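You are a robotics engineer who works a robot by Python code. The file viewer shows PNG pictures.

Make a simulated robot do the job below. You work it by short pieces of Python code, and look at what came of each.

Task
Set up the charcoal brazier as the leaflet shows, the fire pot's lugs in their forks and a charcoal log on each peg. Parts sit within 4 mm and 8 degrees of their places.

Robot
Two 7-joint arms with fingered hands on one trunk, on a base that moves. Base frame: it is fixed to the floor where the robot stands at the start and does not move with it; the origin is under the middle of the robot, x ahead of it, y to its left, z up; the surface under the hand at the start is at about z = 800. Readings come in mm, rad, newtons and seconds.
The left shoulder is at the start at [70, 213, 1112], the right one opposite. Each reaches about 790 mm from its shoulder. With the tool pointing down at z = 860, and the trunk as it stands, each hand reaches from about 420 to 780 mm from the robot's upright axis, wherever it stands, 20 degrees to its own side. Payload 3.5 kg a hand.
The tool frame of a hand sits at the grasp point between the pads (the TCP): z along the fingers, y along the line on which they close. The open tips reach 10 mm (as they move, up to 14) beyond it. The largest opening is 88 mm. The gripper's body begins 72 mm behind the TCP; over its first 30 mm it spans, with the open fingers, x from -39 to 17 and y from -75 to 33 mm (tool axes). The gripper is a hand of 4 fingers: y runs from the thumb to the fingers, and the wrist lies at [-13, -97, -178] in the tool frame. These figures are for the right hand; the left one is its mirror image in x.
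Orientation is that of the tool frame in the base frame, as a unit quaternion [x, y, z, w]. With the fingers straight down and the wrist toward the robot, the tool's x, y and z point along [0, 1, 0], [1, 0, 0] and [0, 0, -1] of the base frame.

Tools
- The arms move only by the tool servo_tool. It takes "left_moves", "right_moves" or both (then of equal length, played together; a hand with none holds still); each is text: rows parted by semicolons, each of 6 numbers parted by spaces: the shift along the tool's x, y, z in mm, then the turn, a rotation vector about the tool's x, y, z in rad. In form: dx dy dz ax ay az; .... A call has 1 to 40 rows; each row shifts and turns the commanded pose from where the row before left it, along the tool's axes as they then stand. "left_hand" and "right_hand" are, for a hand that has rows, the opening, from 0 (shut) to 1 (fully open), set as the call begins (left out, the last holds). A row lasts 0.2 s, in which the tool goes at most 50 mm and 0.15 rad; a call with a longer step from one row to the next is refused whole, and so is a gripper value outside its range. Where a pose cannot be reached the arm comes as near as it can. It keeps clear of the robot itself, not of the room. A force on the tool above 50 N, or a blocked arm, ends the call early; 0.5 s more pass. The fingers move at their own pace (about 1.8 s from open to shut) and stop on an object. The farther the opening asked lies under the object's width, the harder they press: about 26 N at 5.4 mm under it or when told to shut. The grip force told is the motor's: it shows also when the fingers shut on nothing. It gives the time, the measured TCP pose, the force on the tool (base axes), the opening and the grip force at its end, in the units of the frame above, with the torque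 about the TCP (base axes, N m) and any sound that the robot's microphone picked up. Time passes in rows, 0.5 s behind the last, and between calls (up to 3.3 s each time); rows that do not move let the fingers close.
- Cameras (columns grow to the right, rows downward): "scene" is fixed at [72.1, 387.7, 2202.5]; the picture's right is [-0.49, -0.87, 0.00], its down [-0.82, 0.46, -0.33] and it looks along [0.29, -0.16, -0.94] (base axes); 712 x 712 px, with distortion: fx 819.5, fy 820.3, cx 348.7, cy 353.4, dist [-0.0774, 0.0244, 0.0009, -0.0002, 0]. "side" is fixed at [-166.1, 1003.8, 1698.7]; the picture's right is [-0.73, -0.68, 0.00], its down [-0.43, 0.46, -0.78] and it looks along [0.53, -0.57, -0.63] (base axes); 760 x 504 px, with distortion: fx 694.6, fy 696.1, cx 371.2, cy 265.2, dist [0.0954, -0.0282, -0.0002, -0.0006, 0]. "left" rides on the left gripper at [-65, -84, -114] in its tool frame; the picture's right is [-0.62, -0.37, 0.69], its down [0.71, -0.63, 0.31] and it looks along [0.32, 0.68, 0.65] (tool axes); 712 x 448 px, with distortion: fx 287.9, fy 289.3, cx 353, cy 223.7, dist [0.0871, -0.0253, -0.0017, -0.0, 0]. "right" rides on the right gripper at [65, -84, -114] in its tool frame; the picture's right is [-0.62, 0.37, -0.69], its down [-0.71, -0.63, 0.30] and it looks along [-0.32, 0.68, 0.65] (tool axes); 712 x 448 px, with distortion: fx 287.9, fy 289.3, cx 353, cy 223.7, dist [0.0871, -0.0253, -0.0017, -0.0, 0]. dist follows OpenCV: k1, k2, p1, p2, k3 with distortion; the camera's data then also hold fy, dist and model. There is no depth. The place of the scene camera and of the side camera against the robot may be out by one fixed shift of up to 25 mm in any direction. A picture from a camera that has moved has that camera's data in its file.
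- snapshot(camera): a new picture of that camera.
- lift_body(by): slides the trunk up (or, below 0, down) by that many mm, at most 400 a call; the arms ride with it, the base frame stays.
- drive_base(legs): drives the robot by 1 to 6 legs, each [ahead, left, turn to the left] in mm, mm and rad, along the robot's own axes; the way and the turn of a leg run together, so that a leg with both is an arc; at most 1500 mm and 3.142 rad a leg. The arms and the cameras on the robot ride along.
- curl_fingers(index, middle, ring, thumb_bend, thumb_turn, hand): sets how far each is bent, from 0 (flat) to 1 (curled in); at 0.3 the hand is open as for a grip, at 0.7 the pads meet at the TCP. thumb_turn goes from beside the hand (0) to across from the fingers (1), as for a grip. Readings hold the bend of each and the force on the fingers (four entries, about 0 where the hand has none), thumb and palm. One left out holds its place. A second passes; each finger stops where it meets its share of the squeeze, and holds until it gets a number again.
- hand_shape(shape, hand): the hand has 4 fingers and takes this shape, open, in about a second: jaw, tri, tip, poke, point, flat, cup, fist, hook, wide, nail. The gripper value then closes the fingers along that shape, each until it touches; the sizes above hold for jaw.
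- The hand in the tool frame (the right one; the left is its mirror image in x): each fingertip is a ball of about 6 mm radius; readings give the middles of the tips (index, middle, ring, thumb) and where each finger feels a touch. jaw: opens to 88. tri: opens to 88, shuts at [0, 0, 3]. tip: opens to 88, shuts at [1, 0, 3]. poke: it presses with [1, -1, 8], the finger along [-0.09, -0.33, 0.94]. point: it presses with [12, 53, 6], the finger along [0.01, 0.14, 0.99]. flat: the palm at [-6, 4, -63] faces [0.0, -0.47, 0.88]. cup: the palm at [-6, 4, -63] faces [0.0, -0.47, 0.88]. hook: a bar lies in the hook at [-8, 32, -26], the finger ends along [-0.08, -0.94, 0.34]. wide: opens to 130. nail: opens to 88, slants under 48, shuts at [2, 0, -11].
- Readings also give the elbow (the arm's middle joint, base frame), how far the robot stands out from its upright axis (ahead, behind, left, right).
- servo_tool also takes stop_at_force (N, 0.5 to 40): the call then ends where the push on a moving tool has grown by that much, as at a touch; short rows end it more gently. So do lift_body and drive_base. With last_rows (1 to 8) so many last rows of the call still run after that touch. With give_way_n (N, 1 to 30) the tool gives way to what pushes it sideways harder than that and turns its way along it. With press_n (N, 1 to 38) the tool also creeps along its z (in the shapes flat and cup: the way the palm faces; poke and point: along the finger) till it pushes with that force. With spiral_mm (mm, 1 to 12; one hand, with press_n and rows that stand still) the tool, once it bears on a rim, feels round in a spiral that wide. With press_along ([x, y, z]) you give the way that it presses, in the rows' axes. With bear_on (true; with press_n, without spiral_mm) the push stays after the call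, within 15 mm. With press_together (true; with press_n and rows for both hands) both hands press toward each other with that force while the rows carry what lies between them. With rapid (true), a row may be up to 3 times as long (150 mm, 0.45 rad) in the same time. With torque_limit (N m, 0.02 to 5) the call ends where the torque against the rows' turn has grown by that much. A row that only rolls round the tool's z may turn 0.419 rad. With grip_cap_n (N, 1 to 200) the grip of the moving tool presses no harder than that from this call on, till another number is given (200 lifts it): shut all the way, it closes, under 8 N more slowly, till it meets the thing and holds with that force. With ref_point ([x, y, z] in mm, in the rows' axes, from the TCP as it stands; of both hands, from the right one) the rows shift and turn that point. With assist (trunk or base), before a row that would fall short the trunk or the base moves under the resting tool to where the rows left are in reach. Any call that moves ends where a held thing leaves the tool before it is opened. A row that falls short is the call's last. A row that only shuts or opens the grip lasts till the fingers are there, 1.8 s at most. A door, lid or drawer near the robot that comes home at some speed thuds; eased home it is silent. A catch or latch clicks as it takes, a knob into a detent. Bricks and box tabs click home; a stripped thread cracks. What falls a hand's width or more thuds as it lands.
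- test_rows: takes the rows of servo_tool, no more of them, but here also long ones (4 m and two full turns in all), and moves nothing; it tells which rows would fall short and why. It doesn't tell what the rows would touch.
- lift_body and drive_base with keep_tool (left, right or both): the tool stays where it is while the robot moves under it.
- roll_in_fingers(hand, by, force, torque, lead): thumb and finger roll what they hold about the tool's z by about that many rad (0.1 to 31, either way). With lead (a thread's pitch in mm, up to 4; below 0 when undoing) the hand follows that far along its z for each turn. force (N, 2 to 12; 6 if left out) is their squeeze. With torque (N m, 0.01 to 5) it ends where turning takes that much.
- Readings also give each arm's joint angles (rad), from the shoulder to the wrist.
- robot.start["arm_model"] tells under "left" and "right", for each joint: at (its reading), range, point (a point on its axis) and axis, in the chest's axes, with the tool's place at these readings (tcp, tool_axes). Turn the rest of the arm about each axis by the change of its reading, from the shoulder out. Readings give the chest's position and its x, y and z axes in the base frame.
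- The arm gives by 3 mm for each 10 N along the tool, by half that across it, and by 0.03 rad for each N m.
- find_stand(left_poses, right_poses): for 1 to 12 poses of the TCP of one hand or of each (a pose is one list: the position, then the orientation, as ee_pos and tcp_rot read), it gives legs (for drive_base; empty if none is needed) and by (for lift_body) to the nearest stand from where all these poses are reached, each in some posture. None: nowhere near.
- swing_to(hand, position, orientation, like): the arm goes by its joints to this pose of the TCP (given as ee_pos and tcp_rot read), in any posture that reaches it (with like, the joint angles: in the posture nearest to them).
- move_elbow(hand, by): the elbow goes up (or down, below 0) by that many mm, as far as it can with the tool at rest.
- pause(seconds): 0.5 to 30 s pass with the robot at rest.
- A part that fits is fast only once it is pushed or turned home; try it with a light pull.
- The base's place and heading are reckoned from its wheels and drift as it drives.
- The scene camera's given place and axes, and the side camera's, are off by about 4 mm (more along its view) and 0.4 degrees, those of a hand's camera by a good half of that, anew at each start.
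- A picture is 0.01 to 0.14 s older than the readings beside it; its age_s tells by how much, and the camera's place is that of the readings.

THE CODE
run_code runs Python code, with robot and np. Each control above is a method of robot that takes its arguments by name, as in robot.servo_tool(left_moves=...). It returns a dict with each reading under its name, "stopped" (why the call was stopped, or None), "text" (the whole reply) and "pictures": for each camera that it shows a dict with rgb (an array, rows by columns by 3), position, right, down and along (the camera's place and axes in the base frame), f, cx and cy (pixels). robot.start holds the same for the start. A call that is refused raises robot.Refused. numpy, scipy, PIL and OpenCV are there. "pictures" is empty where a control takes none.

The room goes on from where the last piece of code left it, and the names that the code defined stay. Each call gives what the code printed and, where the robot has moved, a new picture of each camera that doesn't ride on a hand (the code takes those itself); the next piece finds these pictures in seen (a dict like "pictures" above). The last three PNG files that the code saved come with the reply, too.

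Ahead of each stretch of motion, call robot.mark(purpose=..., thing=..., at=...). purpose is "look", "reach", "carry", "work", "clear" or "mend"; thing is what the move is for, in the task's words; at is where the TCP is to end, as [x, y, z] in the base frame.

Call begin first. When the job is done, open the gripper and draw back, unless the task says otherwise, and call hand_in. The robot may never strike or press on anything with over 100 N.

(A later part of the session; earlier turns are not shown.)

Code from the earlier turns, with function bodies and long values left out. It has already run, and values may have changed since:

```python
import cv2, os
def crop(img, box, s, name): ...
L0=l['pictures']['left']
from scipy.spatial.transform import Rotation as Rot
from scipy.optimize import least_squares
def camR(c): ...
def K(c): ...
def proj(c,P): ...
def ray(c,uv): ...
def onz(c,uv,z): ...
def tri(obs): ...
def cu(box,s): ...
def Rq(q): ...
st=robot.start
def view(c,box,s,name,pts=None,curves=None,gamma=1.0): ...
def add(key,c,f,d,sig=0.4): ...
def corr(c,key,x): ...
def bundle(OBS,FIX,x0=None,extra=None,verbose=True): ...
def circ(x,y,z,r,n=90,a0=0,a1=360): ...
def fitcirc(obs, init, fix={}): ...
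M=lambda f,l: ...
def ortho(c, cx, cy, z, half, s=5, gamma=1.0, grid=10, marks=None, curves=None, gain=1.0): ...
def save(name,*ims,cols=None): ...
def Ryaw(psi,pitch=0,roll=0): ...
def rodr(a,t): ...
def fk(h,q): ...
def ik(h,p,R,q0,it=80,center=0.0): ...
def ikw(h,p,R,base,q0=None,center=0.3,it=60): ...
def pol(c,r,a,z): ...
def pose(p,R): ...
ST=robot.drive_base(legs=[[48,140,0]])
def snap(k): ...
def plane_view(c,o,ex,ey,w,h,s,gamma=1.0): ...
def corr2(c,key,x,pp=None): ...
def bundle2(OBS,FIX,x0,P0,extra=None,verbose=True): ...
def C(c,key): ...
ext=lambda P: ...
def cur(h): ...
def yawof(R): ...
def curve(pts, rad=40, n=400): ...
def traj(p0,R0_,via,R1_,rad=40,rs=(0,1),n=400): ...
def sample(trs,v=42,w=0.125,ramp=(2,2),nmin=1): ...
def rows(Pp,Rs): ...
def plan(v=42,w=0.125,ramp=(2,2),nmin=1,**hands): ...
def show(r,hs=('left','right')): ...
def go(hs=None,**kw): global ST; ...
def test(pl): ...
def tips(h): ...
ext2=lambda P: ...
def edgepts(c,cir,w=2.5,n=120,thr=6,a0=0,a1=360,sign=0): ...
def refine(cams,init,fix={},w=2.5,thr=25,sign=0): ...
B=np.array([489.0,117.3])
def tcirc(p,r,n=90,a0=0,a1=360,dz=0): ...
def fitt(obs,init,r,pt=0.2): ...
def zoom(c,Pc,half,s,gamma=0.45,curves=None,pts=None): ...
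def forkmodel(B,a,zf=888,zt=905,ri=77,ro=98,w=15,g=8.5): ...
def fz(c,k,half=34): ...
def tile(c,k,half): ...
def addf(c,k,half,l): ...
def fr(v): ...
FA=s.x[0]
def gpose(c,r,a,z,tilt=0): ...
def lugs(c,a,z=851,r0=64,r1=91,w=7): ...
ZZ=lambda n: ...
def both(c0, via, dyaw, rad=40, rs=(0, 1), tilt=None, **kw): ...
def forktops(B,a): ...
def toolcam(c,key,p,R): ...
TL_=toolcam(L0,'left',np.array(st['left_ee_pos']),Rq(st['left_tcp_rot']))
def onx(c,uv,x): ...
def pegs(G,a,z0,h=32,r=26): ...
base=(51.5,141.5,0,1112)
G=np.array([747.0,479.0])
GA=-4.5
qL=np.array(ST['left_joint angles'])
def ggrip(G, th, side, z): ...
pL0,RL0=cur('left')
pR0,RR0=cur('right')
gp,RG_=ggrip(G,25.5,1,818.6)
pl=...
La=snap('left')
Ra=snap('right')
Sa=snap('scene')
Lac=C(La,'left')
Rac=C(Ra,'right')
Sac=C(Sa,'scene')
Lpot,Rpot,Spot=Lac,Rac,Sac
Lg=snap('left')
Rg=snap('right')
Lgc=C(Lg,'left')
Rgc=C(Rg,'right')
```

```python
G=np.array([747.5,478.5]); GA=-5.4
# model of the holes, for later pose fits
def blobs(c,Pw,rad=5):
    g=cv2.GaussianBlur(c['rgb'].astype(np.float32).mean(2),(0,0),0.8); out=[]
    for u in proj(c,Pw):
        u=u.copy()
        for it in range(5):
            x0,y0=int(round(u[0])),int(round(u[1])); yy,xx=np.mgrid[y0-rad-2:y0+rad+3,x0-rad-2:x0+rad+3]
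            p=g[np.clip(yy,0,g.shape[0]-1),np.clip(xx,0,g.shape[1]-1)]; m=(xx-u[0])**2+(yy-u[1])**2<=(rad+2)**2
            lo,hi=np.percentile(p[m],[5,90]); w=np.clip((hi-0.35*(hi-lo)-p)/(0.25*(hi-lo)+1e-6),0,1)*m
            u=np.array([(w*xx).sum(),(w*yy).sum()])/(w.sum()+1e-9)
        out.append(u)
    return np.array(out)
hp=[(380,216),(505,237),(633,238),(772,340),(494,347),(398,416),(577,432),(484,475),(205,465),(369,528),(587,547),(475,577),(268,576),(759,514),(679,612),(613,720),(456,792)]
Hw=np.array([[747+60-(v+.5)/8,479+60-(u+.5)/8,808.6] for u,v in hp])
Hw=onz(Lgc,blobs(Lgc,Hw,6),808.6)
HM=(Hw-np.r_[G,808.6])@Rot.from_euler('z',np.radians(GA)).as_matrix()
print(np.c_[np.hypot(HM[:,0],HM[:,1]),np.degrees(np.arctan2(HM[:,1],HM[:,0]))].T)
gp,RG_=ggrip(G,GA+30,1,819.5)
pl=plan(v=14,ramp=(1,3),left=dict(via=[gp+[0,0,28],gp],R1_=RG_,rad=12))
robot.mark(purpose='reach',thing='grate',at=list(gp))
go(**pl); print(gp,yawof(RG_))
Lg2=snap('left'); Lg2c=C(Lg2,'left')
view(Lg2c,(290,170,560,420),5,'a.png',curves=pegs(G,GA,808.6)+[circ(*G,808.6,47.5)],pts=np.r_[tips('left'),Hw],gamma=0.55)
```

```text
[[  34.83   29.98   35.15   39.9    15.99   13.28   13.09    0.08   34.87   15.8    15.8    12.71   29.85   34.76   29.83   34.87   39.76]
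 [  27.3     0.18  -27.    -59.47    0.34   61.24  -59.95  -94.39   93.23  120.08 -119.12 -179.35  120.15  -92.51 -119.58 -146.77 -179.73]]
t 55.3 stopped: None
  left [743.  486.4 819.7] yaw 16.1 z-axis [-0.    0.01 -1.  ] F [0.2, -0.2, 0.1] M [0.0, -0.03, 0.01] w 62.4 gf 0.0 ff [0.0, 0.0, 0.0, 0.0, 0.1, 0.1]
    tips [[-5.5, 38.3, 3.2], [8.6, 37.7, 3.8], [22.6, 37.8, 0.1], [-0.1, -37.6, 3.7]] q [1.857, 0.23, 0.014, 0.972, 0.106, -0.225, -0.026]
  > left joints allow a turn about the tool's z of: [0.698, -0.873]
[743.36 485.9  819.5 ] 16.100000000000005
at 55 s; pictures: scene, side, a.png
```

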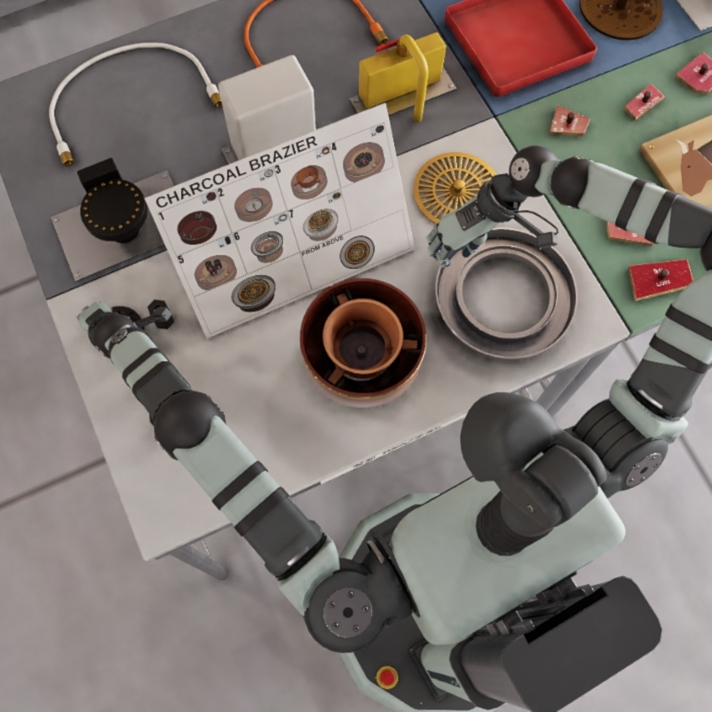

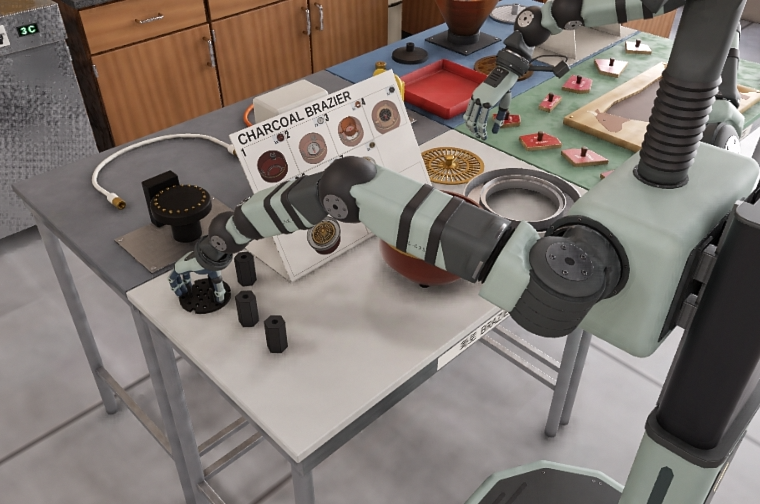

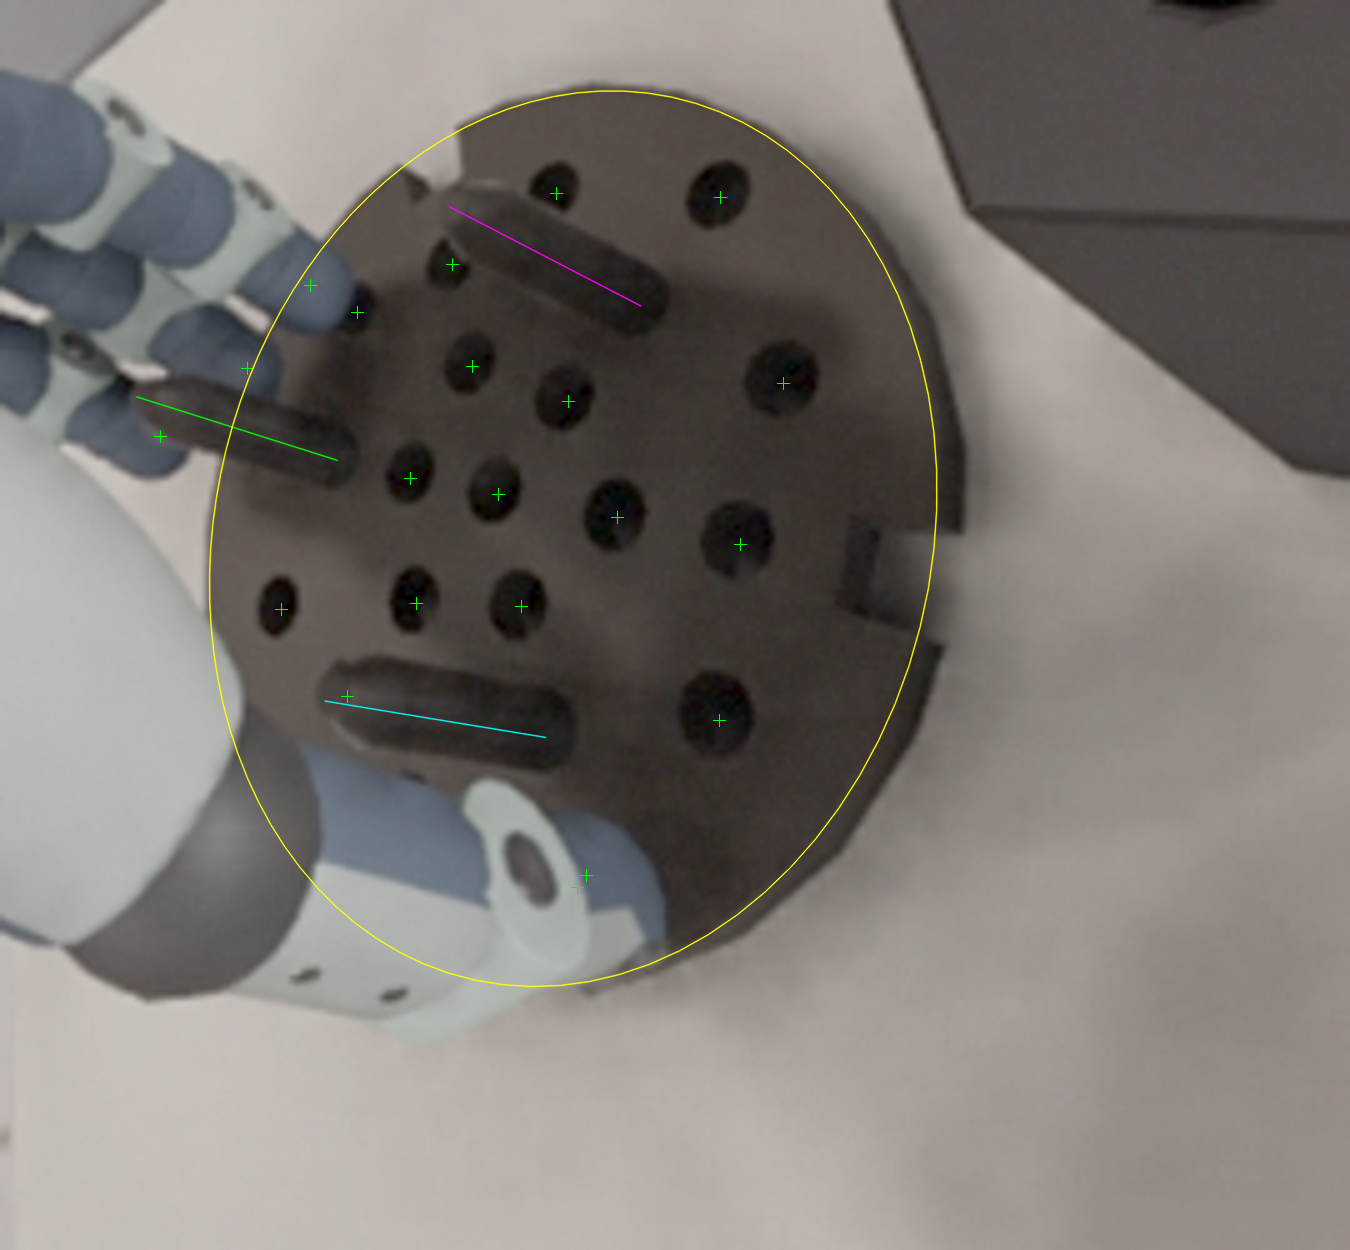

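```python
HP=[(35,27),(30,0),(35,-27),(40,-60),(16,0),(13,60),(13,-60),(0,0),(35,93),(16,120),(16,-120),(13,180),(30,120),(35,-93),(30,-120),(35,-147),(40,180)]
HM=np.array([pol([0,0],r,a,0) for r,a in HP])
def pnp(c,idx,p0,R0_,rad=6,uv=None):
    if uv is None: uv=blobs(c,HM[idx]@R0_.T+p0,rad)
    def res(v): return (proj(c,HM[idx]@(Rot.from_rotvec(v[3:]/50).as_matrix()@R0_).T+p0+v[:3])-uv).ravel()
    s=least_squares(res,np.zeros(6),loss='soft_l1',f_scale=0.4)
    return p0+s.x[:3],Rot.from_rotvec(s.x[3:]/50).as_matrix()@R0_,np.sqrt(np.mean(s.fun**2))
Rz=lambda a:Rot.from_euler('z',np.radians(a)).as_matrix()
def eul(R): return np.degrees(Rot.from_matrix(R).as_euler('zyx'))
pg,Rg_,e=pnp(Lg2c,[3,4,5,6,7,8,9,10,11,13,14,15],np.r_[G,808.6],Rz(GA),7)
print(pg,eul(Rg_),e)
def intool(c,key,Pw):
    # world points -> tool frame, by way of the camera's own mount
    q=(np.atleast_2d(Pw)-c['position'])@camR(c).T
    return q@camR(TL_)+TL_['position']
PEG=np.array([pol([0,0],26,a,0) for a in (60,180,300)])
print('peg feet in tool',intool(Lg2c,'left',PEG@Rg_.T+pg))
print('peg tops in tool',intool(Lg2c,'left',(PEG+[0,0,30])@Rg_.T+pg))
# the fingertips as the camera sees them
f=cu((290,170),5)
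for nm,uv,z in (('index',(305,283),3.2),('middle',(232,367),3.2),('ring',(147,434),0.3)):
    d=ray(TL_,f(*uv))[0]; print(nm,TL_['position']+d*(z-TL_['position'][2])/d[2])
print(ST['left_fingertips'])
```

```text
[748.43 478.95 808.12] [-4.97  0.11  0.23] 0.14848538061153146
peg feet in tool [[  8.12  24.92  11.51]
 [  1.09 -19.56  11.53]
 [-33.91   8.77  11.4 ]]
peg tops in tool [[  8.21  24.9  -18.49]
 [  1.18 -19.59 -18.47]
 [-33.83   8.74 -18.6 ]]
index [-4.43 41.03  3.2 ]
middle [10.79 41.06  3.2 ]
ring [25.34 41.89  0.3 ]
[[-5.5, 38.3, 3.2], [8.6, 37.7, 3.8], [22.6, 37.8, 0.1], [-0.1, -37.6, 3.7]]
at 55 s; pictures: none, as the robot has not moved
```

```python
p,R=cur('left'); T2=toolcam(Lg2,'left',p,R)
print(TL_['position'],T2['position']); print(camR(TL_)); print(camR(T2))
tp_=np.array(ST['left_fingertips'])
print((proj(TL_,tp_)-[290,170]+0.5)*5); print((proj(T2,tp_)-[290,170]+0.5)*5)
print('feet by reading',(PEG@Rg_.T+pg-p)@R)
print(Lg2['position'],p, R.T@(Lg2['position']-p), Rq(st['left_tcp_rot']).T@(L0['position']-np.array(st['left_ee_pos'])))
```

```text
[ -65.12  -82.9  -114.09] [ -65.57  -84.34 -114.16]
[[-0.62 -0.36  0.69]
 [ 0.71 -0.63  0.31]
 [ 0.32  0.69  0.65]]
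[[-0.62 -0.37  0.69]
 [ 0.71 -0.63  0.31]
 [ 0.32  0.69  0.65]]
[[318.19 290.87]
 [254.38 374.19]
 [167.24 441.66]
 [598.63 888.9 ]]
[[310.58 285.87]
 [247.4  368.83]
 [160.93 436.03]
 [586.3  875.66]]
feet by reading [[  7.59  23.38  11.57]
 [  0.6  -21.1   11.53]
 [-34.43   7.2   11.44]]
[679.9 398.8 933.6] [743.  486.4 819.7] [ -65.84  -84.96 -114.34] [ -65.4   -83.52 -114.26]
at 55 s; pictures: none, as the robot has not moved
```

```python
TL_['position']=np.array([-65.3,-83.7,-114.1])
go(left_moves='0 0.8 0.5 0 0 0; 0 0.7 0.5 0 0 0; '+ZZ(6),left_hand=0.0,grip_cap_n=12)
Lg3=snap('left'); Lg3c=C(Lg3,'left')
view(Lg3c,(290,170,560,420),5,'a.png',gamma=0.55)
```

```text
t 58.0 stopped: None
  left [743.9 485.6 820.2] yaw 16.1 z-axis [-0.    0.01 -1.  ] F [0.0, -0.1, -0.9] M [0.02, -0.02, -0.03] w 31.6 gf 11.7 ff [0.0, 4.9, 0.0, 0.1, 5.8, 0.1]
    tips [[-4.6, 0.5, 3.1], [9.0, 33.8, 3.7], [22.5, 12.5, -0.5], [-0.7, -26.7, 2.0]] q [1.847, 0.23, 0.016, 0.956, 0.106, -0.232, -0.024]
  > left_mean force: [-0.43, -0.17, 0.24]
  > left_touch: [-, [8.8, 30.2, 4.0], -, [-0.1, -21.9, 2.9]]
  > right_mean force: [-0.06, 0.03, 0.25]
  > left joints allow a turn about the tool's z of: [0.698, -0.698]
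at 58 s; pictures: scene, side, a.png
```

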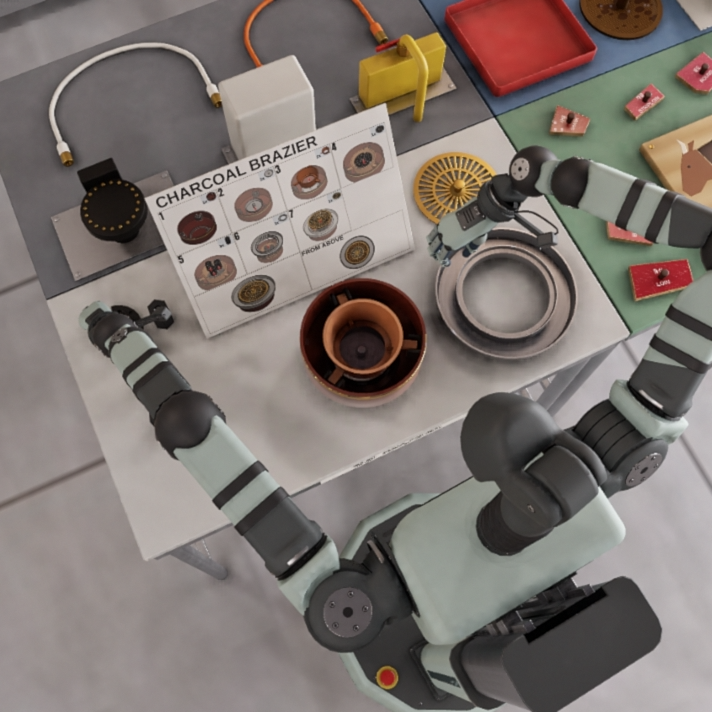

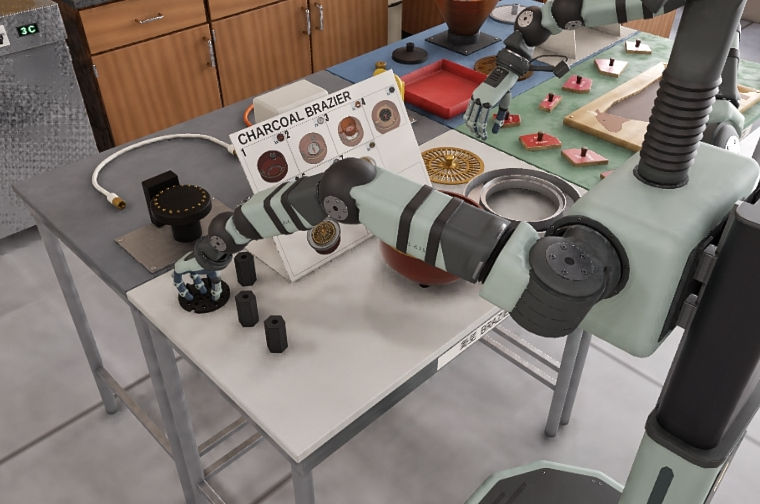

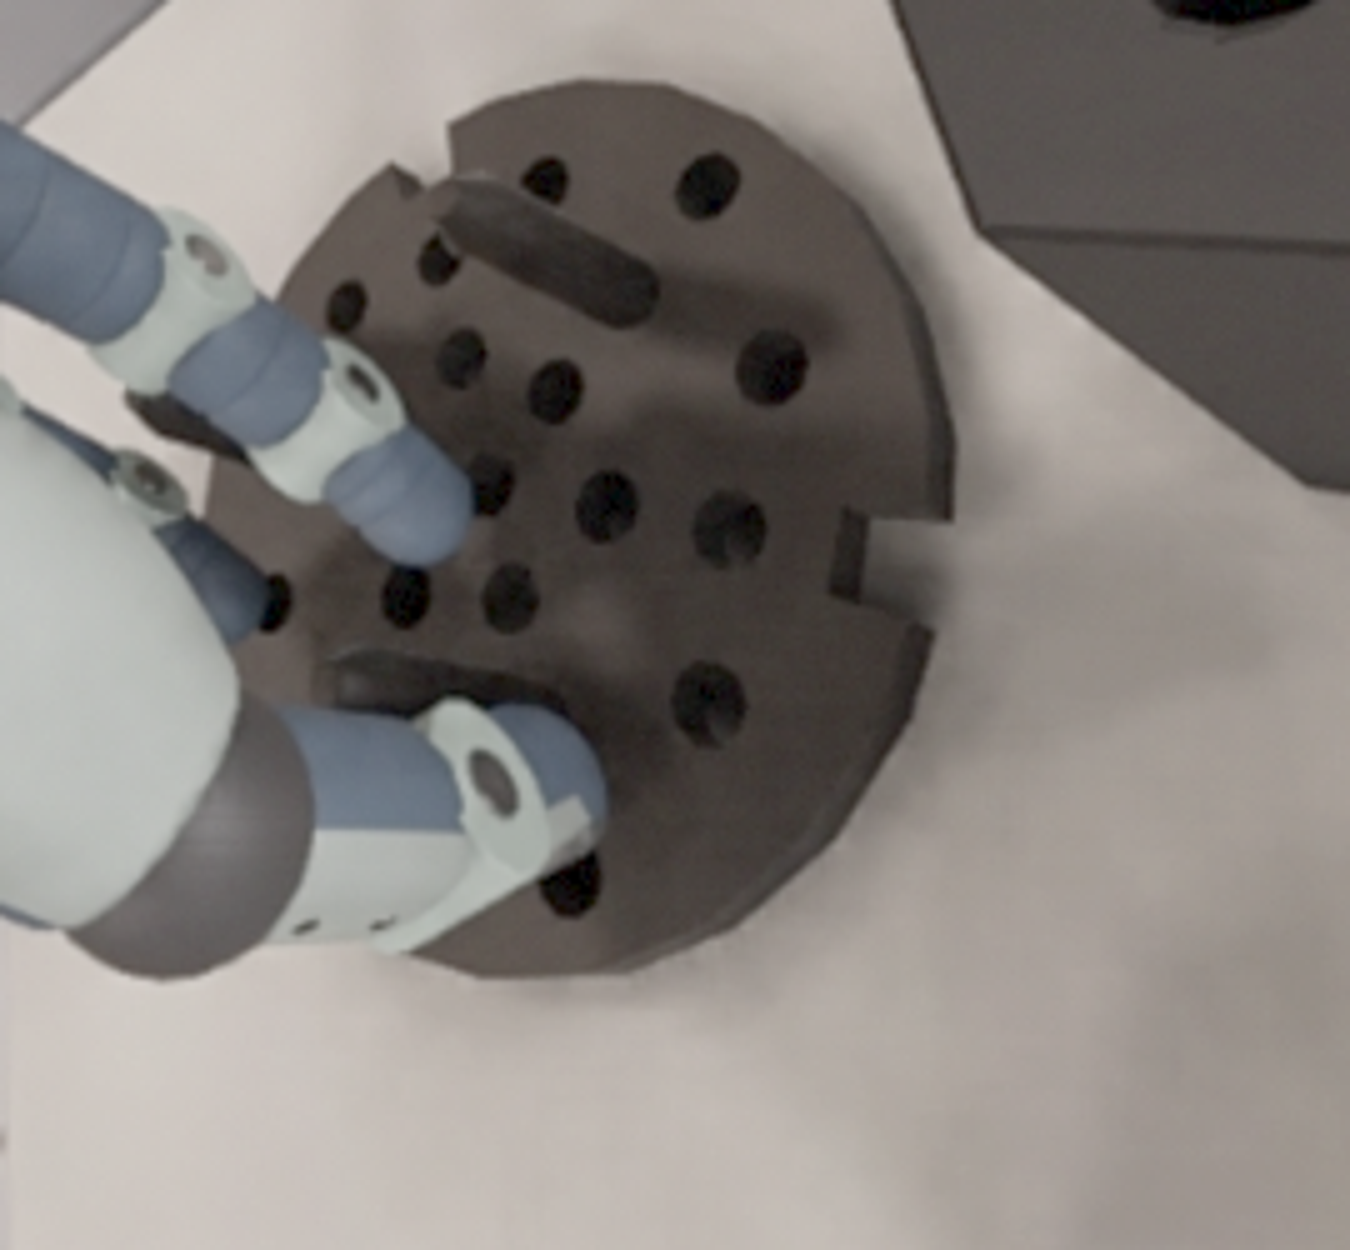

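```python
idx=[3,5,6,9,10,13,14,15] 
def grate_in(c,p0,R0_,idx=[3,4,6,10,11,13,14,15],rad=7):
    pg,Rg_,e=pnp(c,idx,p0,R0_,rad)
    pg,Rg_,e=pnp(c,idx,pg,Rg_,rad)
    Rt=camR(TL_).T@camR(c)
    print('grate',pg,eul(Rg_),'rms %.2f'%e,'| in tool',intool(c,'left',pg)[0],'normal',(Rt@Rg_[:,2]).round(3))
    return pg,Rg_,intool(c,'left',pg)[0],Rt@Rg_
pg,Rg_,gt,Gt=grate_in(Lg3c,pg+[2,1,0],Rg_)
p0,R0_=cur('left')
pl=plan(v=5,ramp=(2,1),left=dict(via=[p0+[0,0,14]],R1_=R0_))
robot.mark(purpose='carry',thing='grate',at=[485,124,879])
go(left_moves=ZZ(3)+'; '+pl['left_moves']+'; '+ZZ(2),grip_cap_n=19)
Lg4=snap('left'); Lg4c=C(Lg4,'left')
def fromtool(c,gt,Gt):
    Rt=camR(c).T@camR(TL_); return c['position']+Rt@(gt-TL_['position']),Rt@Gt
pg,Rg_,gt2,Gt2=grate_in(Lg4c,*fromtool(Lg4c,gt,Gt))
view(Lg4c,(290,170,560,420),5,'a.png',gamma=0.55,pts=HM@Rg_.T+pg)
```

```text
grate [750.41 478.47 809.19] [-3.35  1.97  0.89] rms 0.49 | in tool [-8.25  3.88 10.02] normal [-0.02  0.03 -1.  ]
t 60.3 stopped: None
  left [742.1 486.6 832.2] yaw 16.1 z-axis [-0.    0.01 -1.  ] F [-0.7, 0.2, -3.8] M [-0.01, 0.02, -0.01] w 25.1 gf 19.2 ff [3.0, 12.4, 0.0, 0.0, 16.0, 0.0]
    tips [[-3.6, -8.6, -0.5], [8.5, 35.5, 4.1], [23.5, 9.3, -0.4], [-0.1, -22.9, 1.6]] q [1.888, 0.23, 0.01, 0.986, 0.11, -0.241, -0.03]
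  > left_mean force: [-0.27, 0.11, -3.18]
  > left_touch: [[-2.3, -11.8, -2.5], [8.8, 32.9, 2.5], -, [1.7, -19.3, 1.8]]
  > right_mean force: [0.14, 0.32, 0.27]
  > left joints allow a turn about the tool's z of: [0.698, -0.873]
grate [752.62 484.88 819.17] [-3.49  6.47 10.03] rms 3.08 | in tool [-4.89  7.81 13.14] normal [-0.19  0.06 -0.98]
at 60 s; pictures: scene, side, a.png
```

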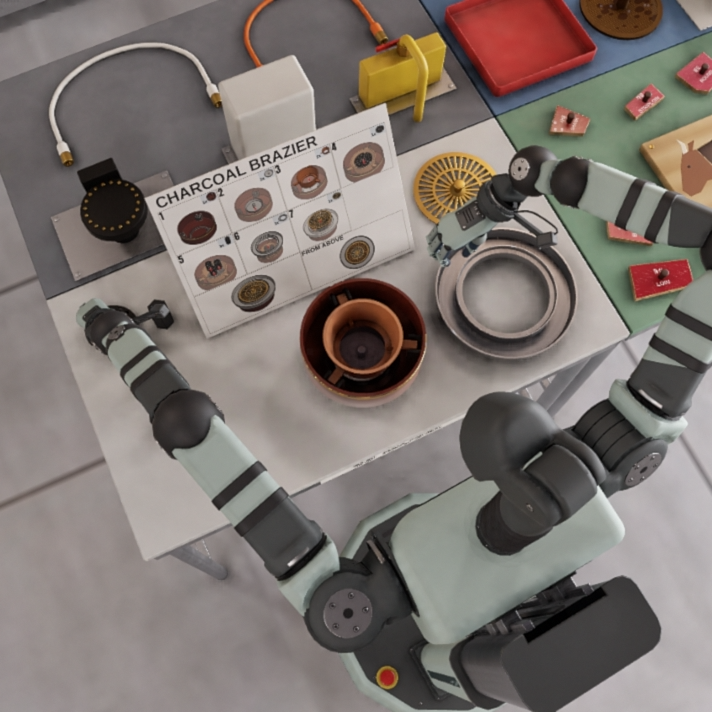

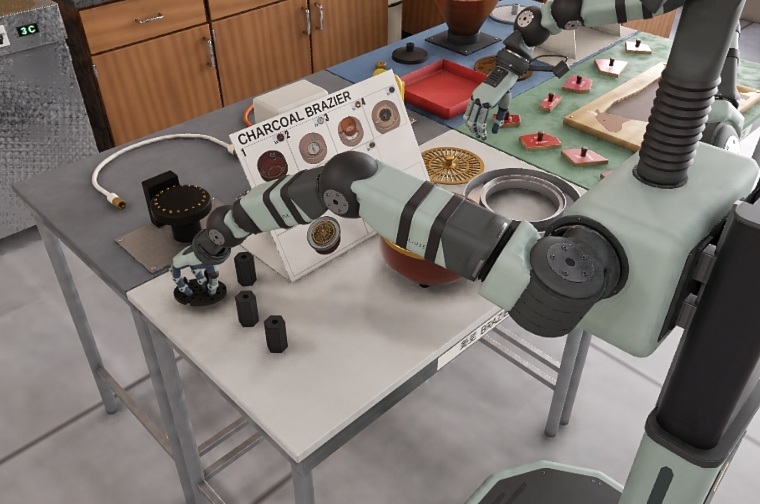

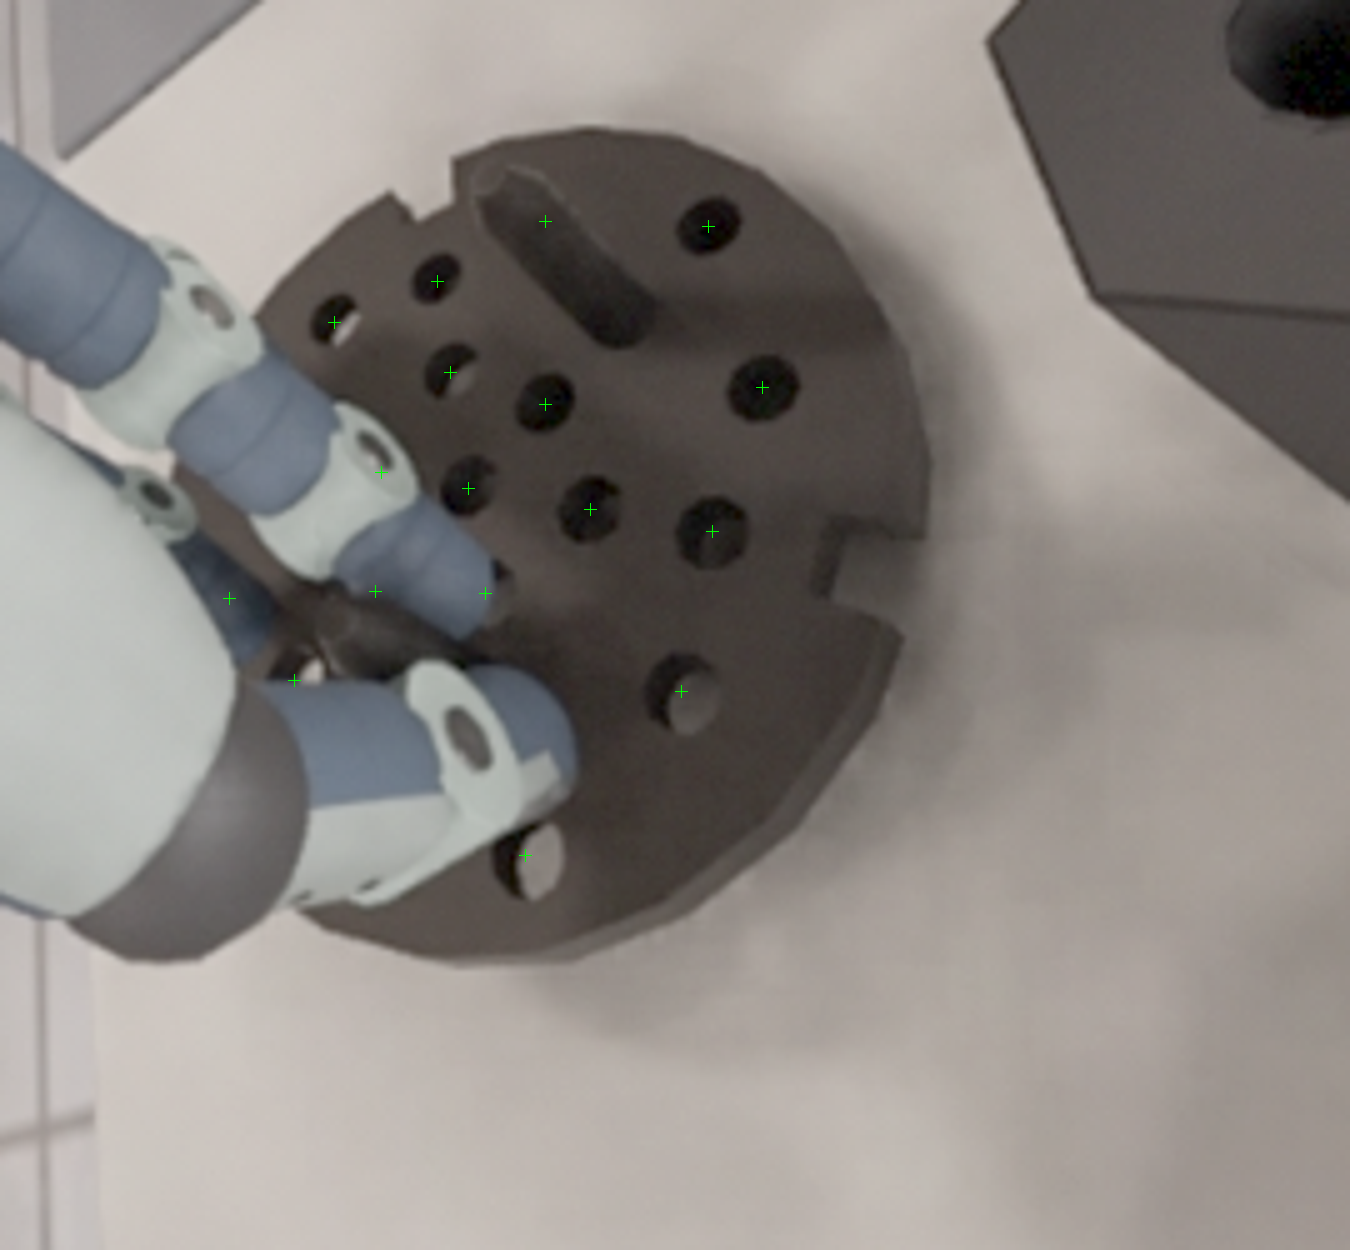

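```python
idxg=[0,1,3,4,6,7,10,13,14]
pg,Rg_,gt2,Gt2=grate_in(Lg4c,pg,Rg_,idx=[1,3,6,7,10,13,14],rad=7)
p0,R0_=cur('left')
pl=plan(v=6,ramp=(1,1),left=dict(via=[p0+[0,0,16]],R1_=R0_))
go(left_moves=pl['left_moves']+'; '+ZZ(3))
Lg5=snap('left'); Lg5c=C(Lg5,'left')
pg,Rg_,gt3,Gt3=grate_in(Lg5c,*fromtool(Lg5c,gt2,Gt2),idx=[1,3,6,7,10,13,14])
view(Lg5c,(290,170,560,420),5,'a.png',gamma=0.55,pts=HM@Rg_.T+pg)
```

```text
grate [752.92 484.9  819.18] [-3.83  5.84 10.82] rms 0.30 | in tool [-4.94  8.11 13.12] normal [-0.2   0.04 -0.98]
t 61.7 stopped: None
  left [742.4 486.5 848.6] yaw 16.1 z-axis [-0.    0.01 -1.  ] F [0.8, 0.0, -3.4] M [-0.01, 0.02, -0.02] w 25.1 gf 18.9 ff [3.1, 12.3, 0.0, 0.0, 15.9, 0.0]
    tips [[-3.6, -8.6, -0.5], [8.5, 35.5, 4.1], [23.5, 9.3, -0.4], [-0.1, -22.9, 1.6]] q [1.93, 0.23, 0.005, 1.011, 0.115, -0.258, -0.033]
  > left_mean force: [-0.11, -0.3, -3.22]
  > left_touch: [[-1.8, -12.6, -1.9], [8.7, 33.1, 3.4], -, [0.5, -19.2, 1.7]]
  > right_mean force: [-0.23, -0.03, -0.16]
  > left joints allow a turn about the tool's z of: [0.873, -0.873]
grate [753.64 485.04 836.08] [-3.61  9.02 12.18] rms 1.12 | in tool [-5.31  9.7  12.08] normal [-0.24  0.09 -0.97]
at 62 s; pictures: scene, side, a.png
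```

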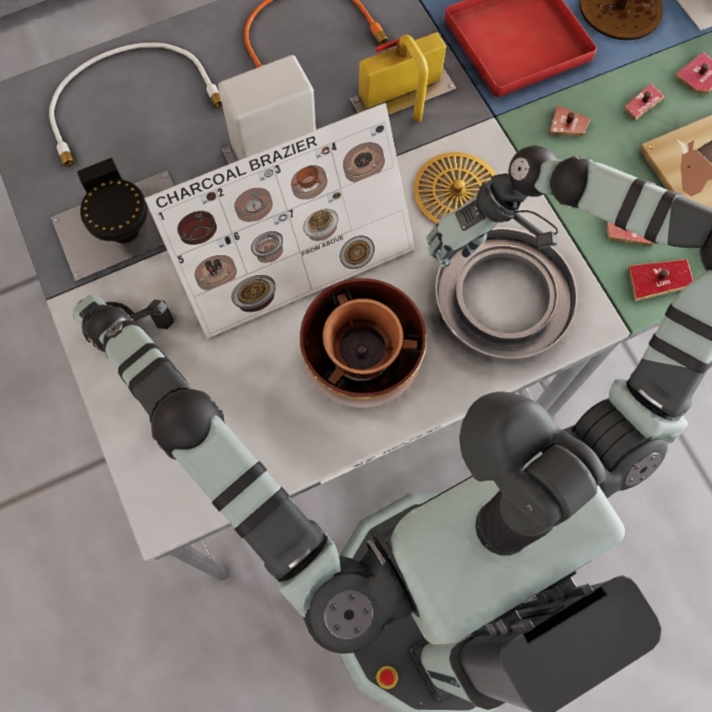

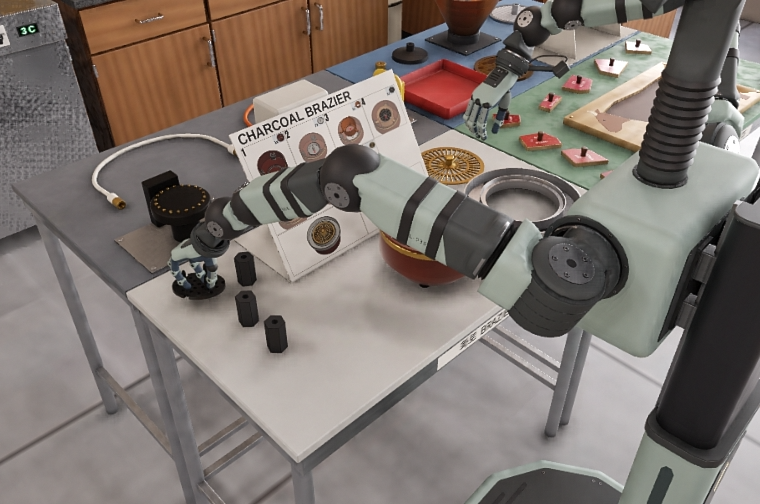

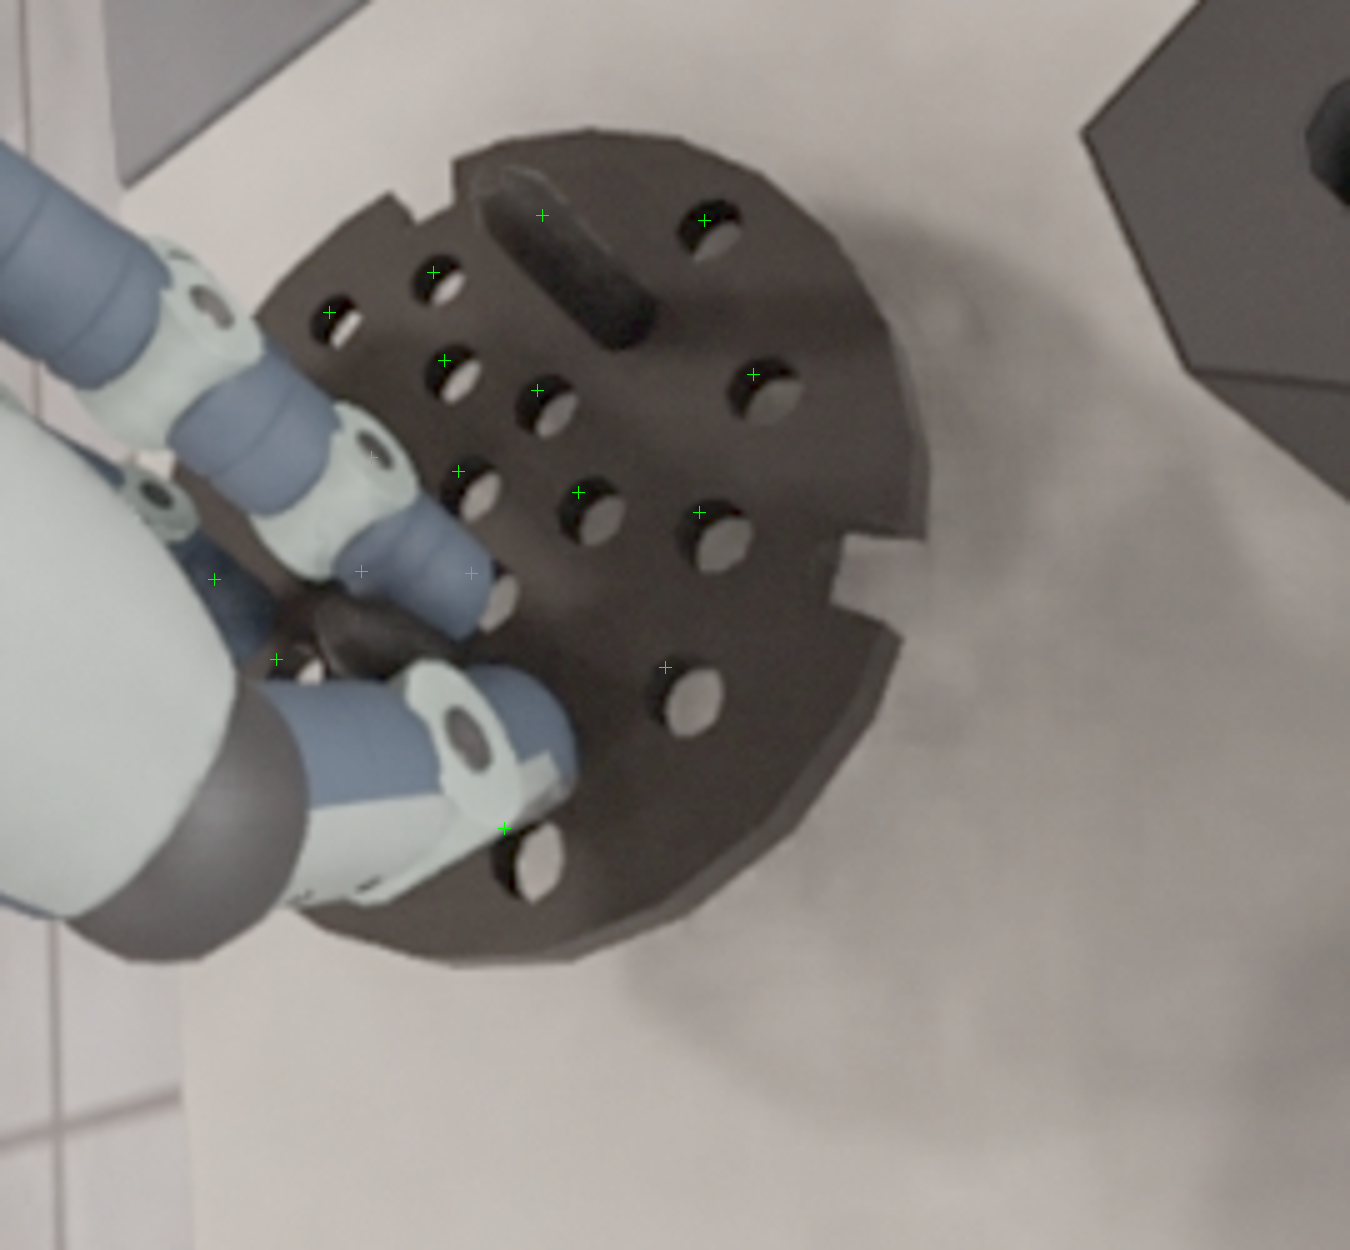

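```python
Sg=C(seen['scene'],'scene')
print('rim',refine([(Lpot,120,290),(Sg,0,360),(Rgc,0,360)],[*B,916.8,65.2],thr=15))
print('bowl',refine([(Lpot,60,260),(Sg,-100,70),(Rgc,-10,170)],[*B,916.8,104.4],thr=15))
print('ledge hole',refine([(Lpot,-160,-10),(Sg,-90,10),(Rgc,30,130)],[*B,863,39],thr=10))
def keys(B,a,z=863):
    out=[]
    for k in range(3):
        an=np.radians(a+120*k); T=lambda r,t,z:[B[0]+r*np.cos(an)-t*np.sin(an),B[1]+r*np.sin(an)+t*np.cos(an),z]
        out.append(np.array([T(42,3.5,z),T(42,3.5,z+8),T(42,0,z+16),T(42,-3.5,z+8),T(42,-3.5,z),T(42,3.5,z)]))
    return out
ks=keys(B,FA)
save('a.png',*[zoom(c,pol(B,44,FA+120*k,870),hf,250/hf,0.6,curves=ks+[circ(*B,863,39),circ(*B,863,50)]) for c,k,hf in ((Lpot,2,25),(Lpot,0,25),(Rpot,1,25),(Rpot,0,25),(Rgc,1,20),(Sg,0,20))],cols=3)
```

```text
rim (array([489.52, 116.41, 917.09,  65.75]), np.float64(0.4), [120, 120, 114])
bowl (array([489.28, 117.4 , 915.74, 104.65]), np.float64(0.55), [104, 114, 96])
ledge hole (array([489.69, 116.32, 857.11,  39.77]), np.float64(0.25), [120, 96, 120])
at 62 s; pictures: z.png, a.png
```

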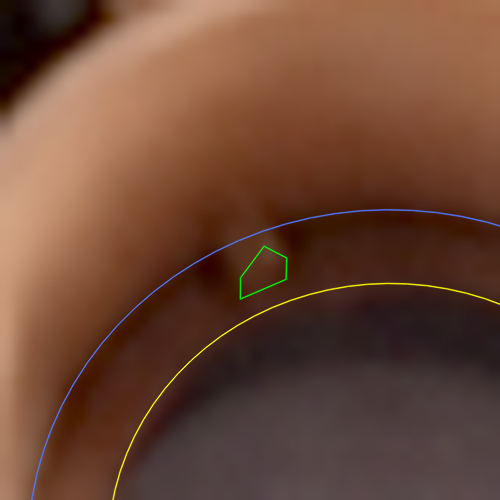

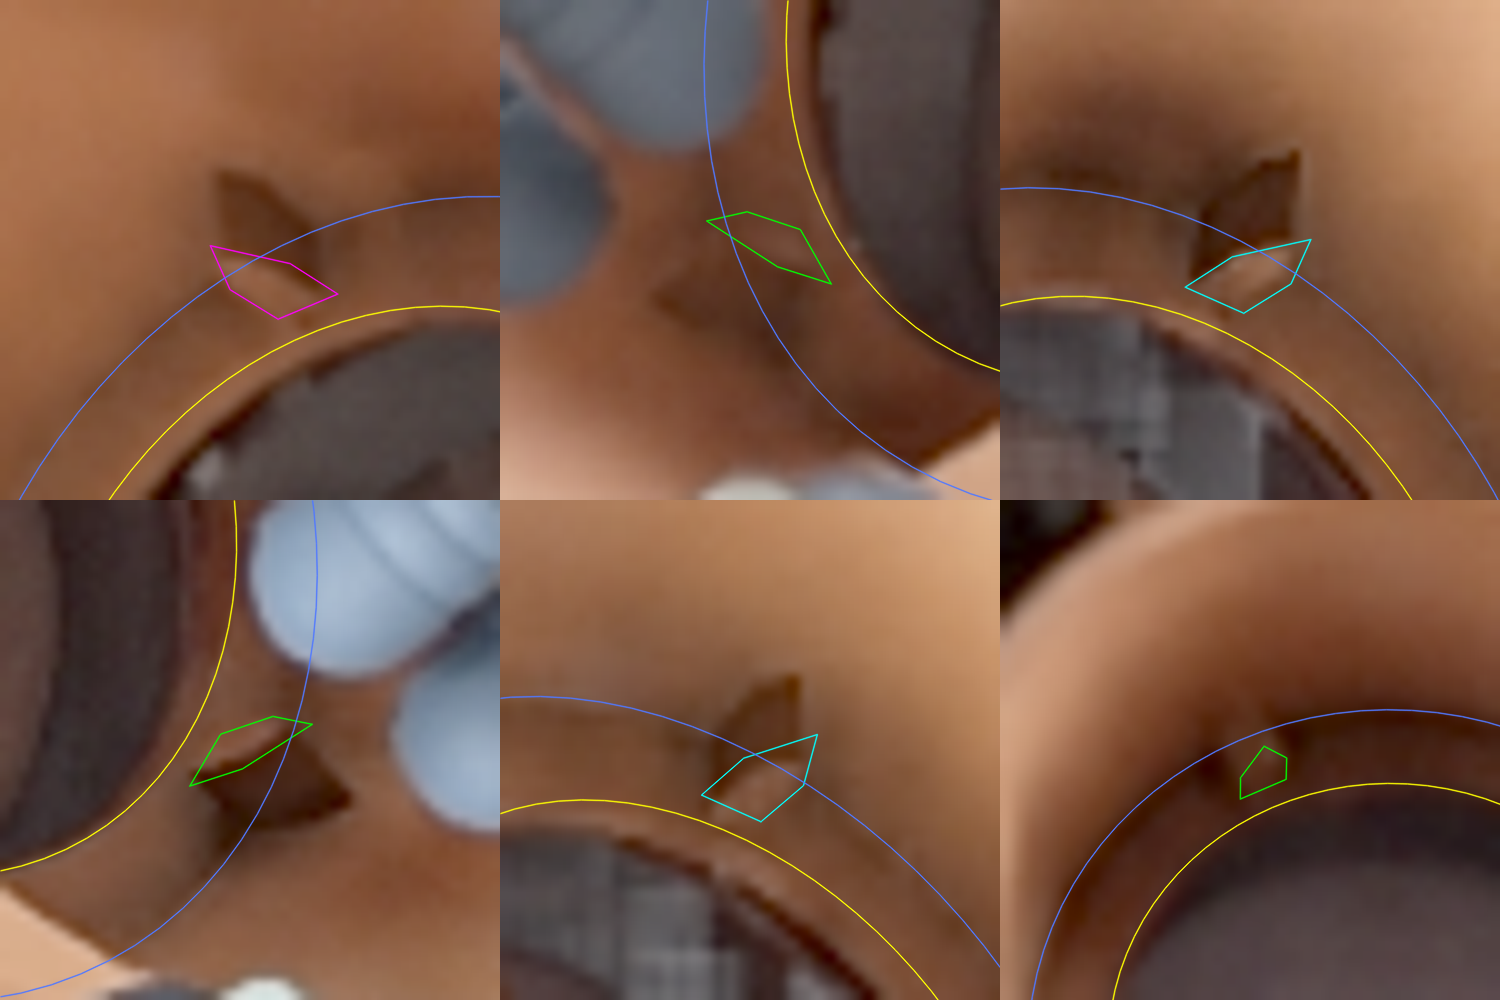

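```python
PC=np.array([489.6,116.4])
f=cu((290,170),5)
print('thumb band',onx(TL_,M(f,[(230,825),(240,685),(170,960)]),0),'IP',onx(TL_,M(f,[(468,738)]),-8),'prox edges',onx(TL_,M(f,[(330,685),(330,905)]),0))
SPH=np.array([[0,-23,1.6,6.5],[0,-30,-17,8],[0,-35,-32,8.5],[0,-38,-45,11],[8.5,35.5,4,6],[9,37,-12,7],[10,37,-32,8],[10,33,-45,8],[23.5,9.3,-0.4,6],[25,17,-12,7],[26,24,-30,8],[28,24,-45,8]])
def clear(p,R,S=SPH):
    W=S[:,:3]@R.T+p; r=np.hypot(*(W[:,:2]-PC).T); z=W[:,2]
    Rin=50+(np.minimum(z,917)-861)*11/56
    d=np.where(z<=917,(Rin-r)*0.98,np.hypot(np.maximum(Rin-r,0),z-917))-S[:,3]
    return d.round(1)
def hand_for(pc,Rg,gt,Gt):
    R=Rg@Gt.T; return np.array(pc)-R@gt,R
for yaw in (FA,FA-120):
    ph,Rh=hand_for([*PC,867],Rz(yaw),gt2,Gt2); print(ph,yawof(Rh),Rh[:,2],clear(ph,Rh))
    q,e,mg,Pj=ikw('left',ph,Rh,base,q0=np.array(ST['left_joint angles']),it=100); print('  ik',round(e,1),round(mg,2),q)
    p0,R0_=cur('left')
    pl=plan(v=30,w=0.11,ramp=(2,3),left=dict(via=[p0+[0,0,75],[600,350,965],[ph[0],ph[1],965],ph+[0,0,32]],R1_=Rh,rad=[35,70,30],rs=(0.08,0.85)))
    test(pl)
```

```text
thumb band [[  0.   -35.13 -39.01]
 [  0.   -22.28 -32.29]
 [  0.   -44.9  -48.35]] IP [[ -8.   -31.21 -17.6 ]] prox edges [[  0.   -20.58 -20.84]
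 [  0.   -40.89 -31.8 ]]
[479.3  121.31 878.5 ] 15.485612794821145 [ 0.09 -0.18 -0.98] [13.7  7.4  3.5 -0.4 15.2 14.6 15.  18.8 15.6 12.2  8.5  7. ]
  ik 0.0 0.23 [ 2.2  -0.17  0.98  2.09  1.11  0.33  0.96]
22 rows: every row is in reach
left fingertips at the last pose, as now bent (base frame): [[474.0, 115.0, 911.0], [514.0, 138.0, 906.0], [484.0, 145.0, 906.0], [459.0, 114.0, 907.0]]
[499.   122.86 878.5 ] -104.51438720517885 [-0.21  0.01 -0.98] [13.7  7.4  3.5 -0.4 15.2 14.6 15.  18.8 15.6 12.2  8.5  7. ]
  ik 0.0 0.46 [ 2.04  0.06  0.47  1.43 -0.38 -0.85 -1.27]
27 rows: every row is in reach
left fingertips at the last pose, as now bent (base frame): [[499.0, 130.0, 911.0], [499.0, 85.0, 906.0], [520.0, 107.0, 906.0], [506.0, 144.0, 907.0]]
at 62 s; pictures: scene, side
```

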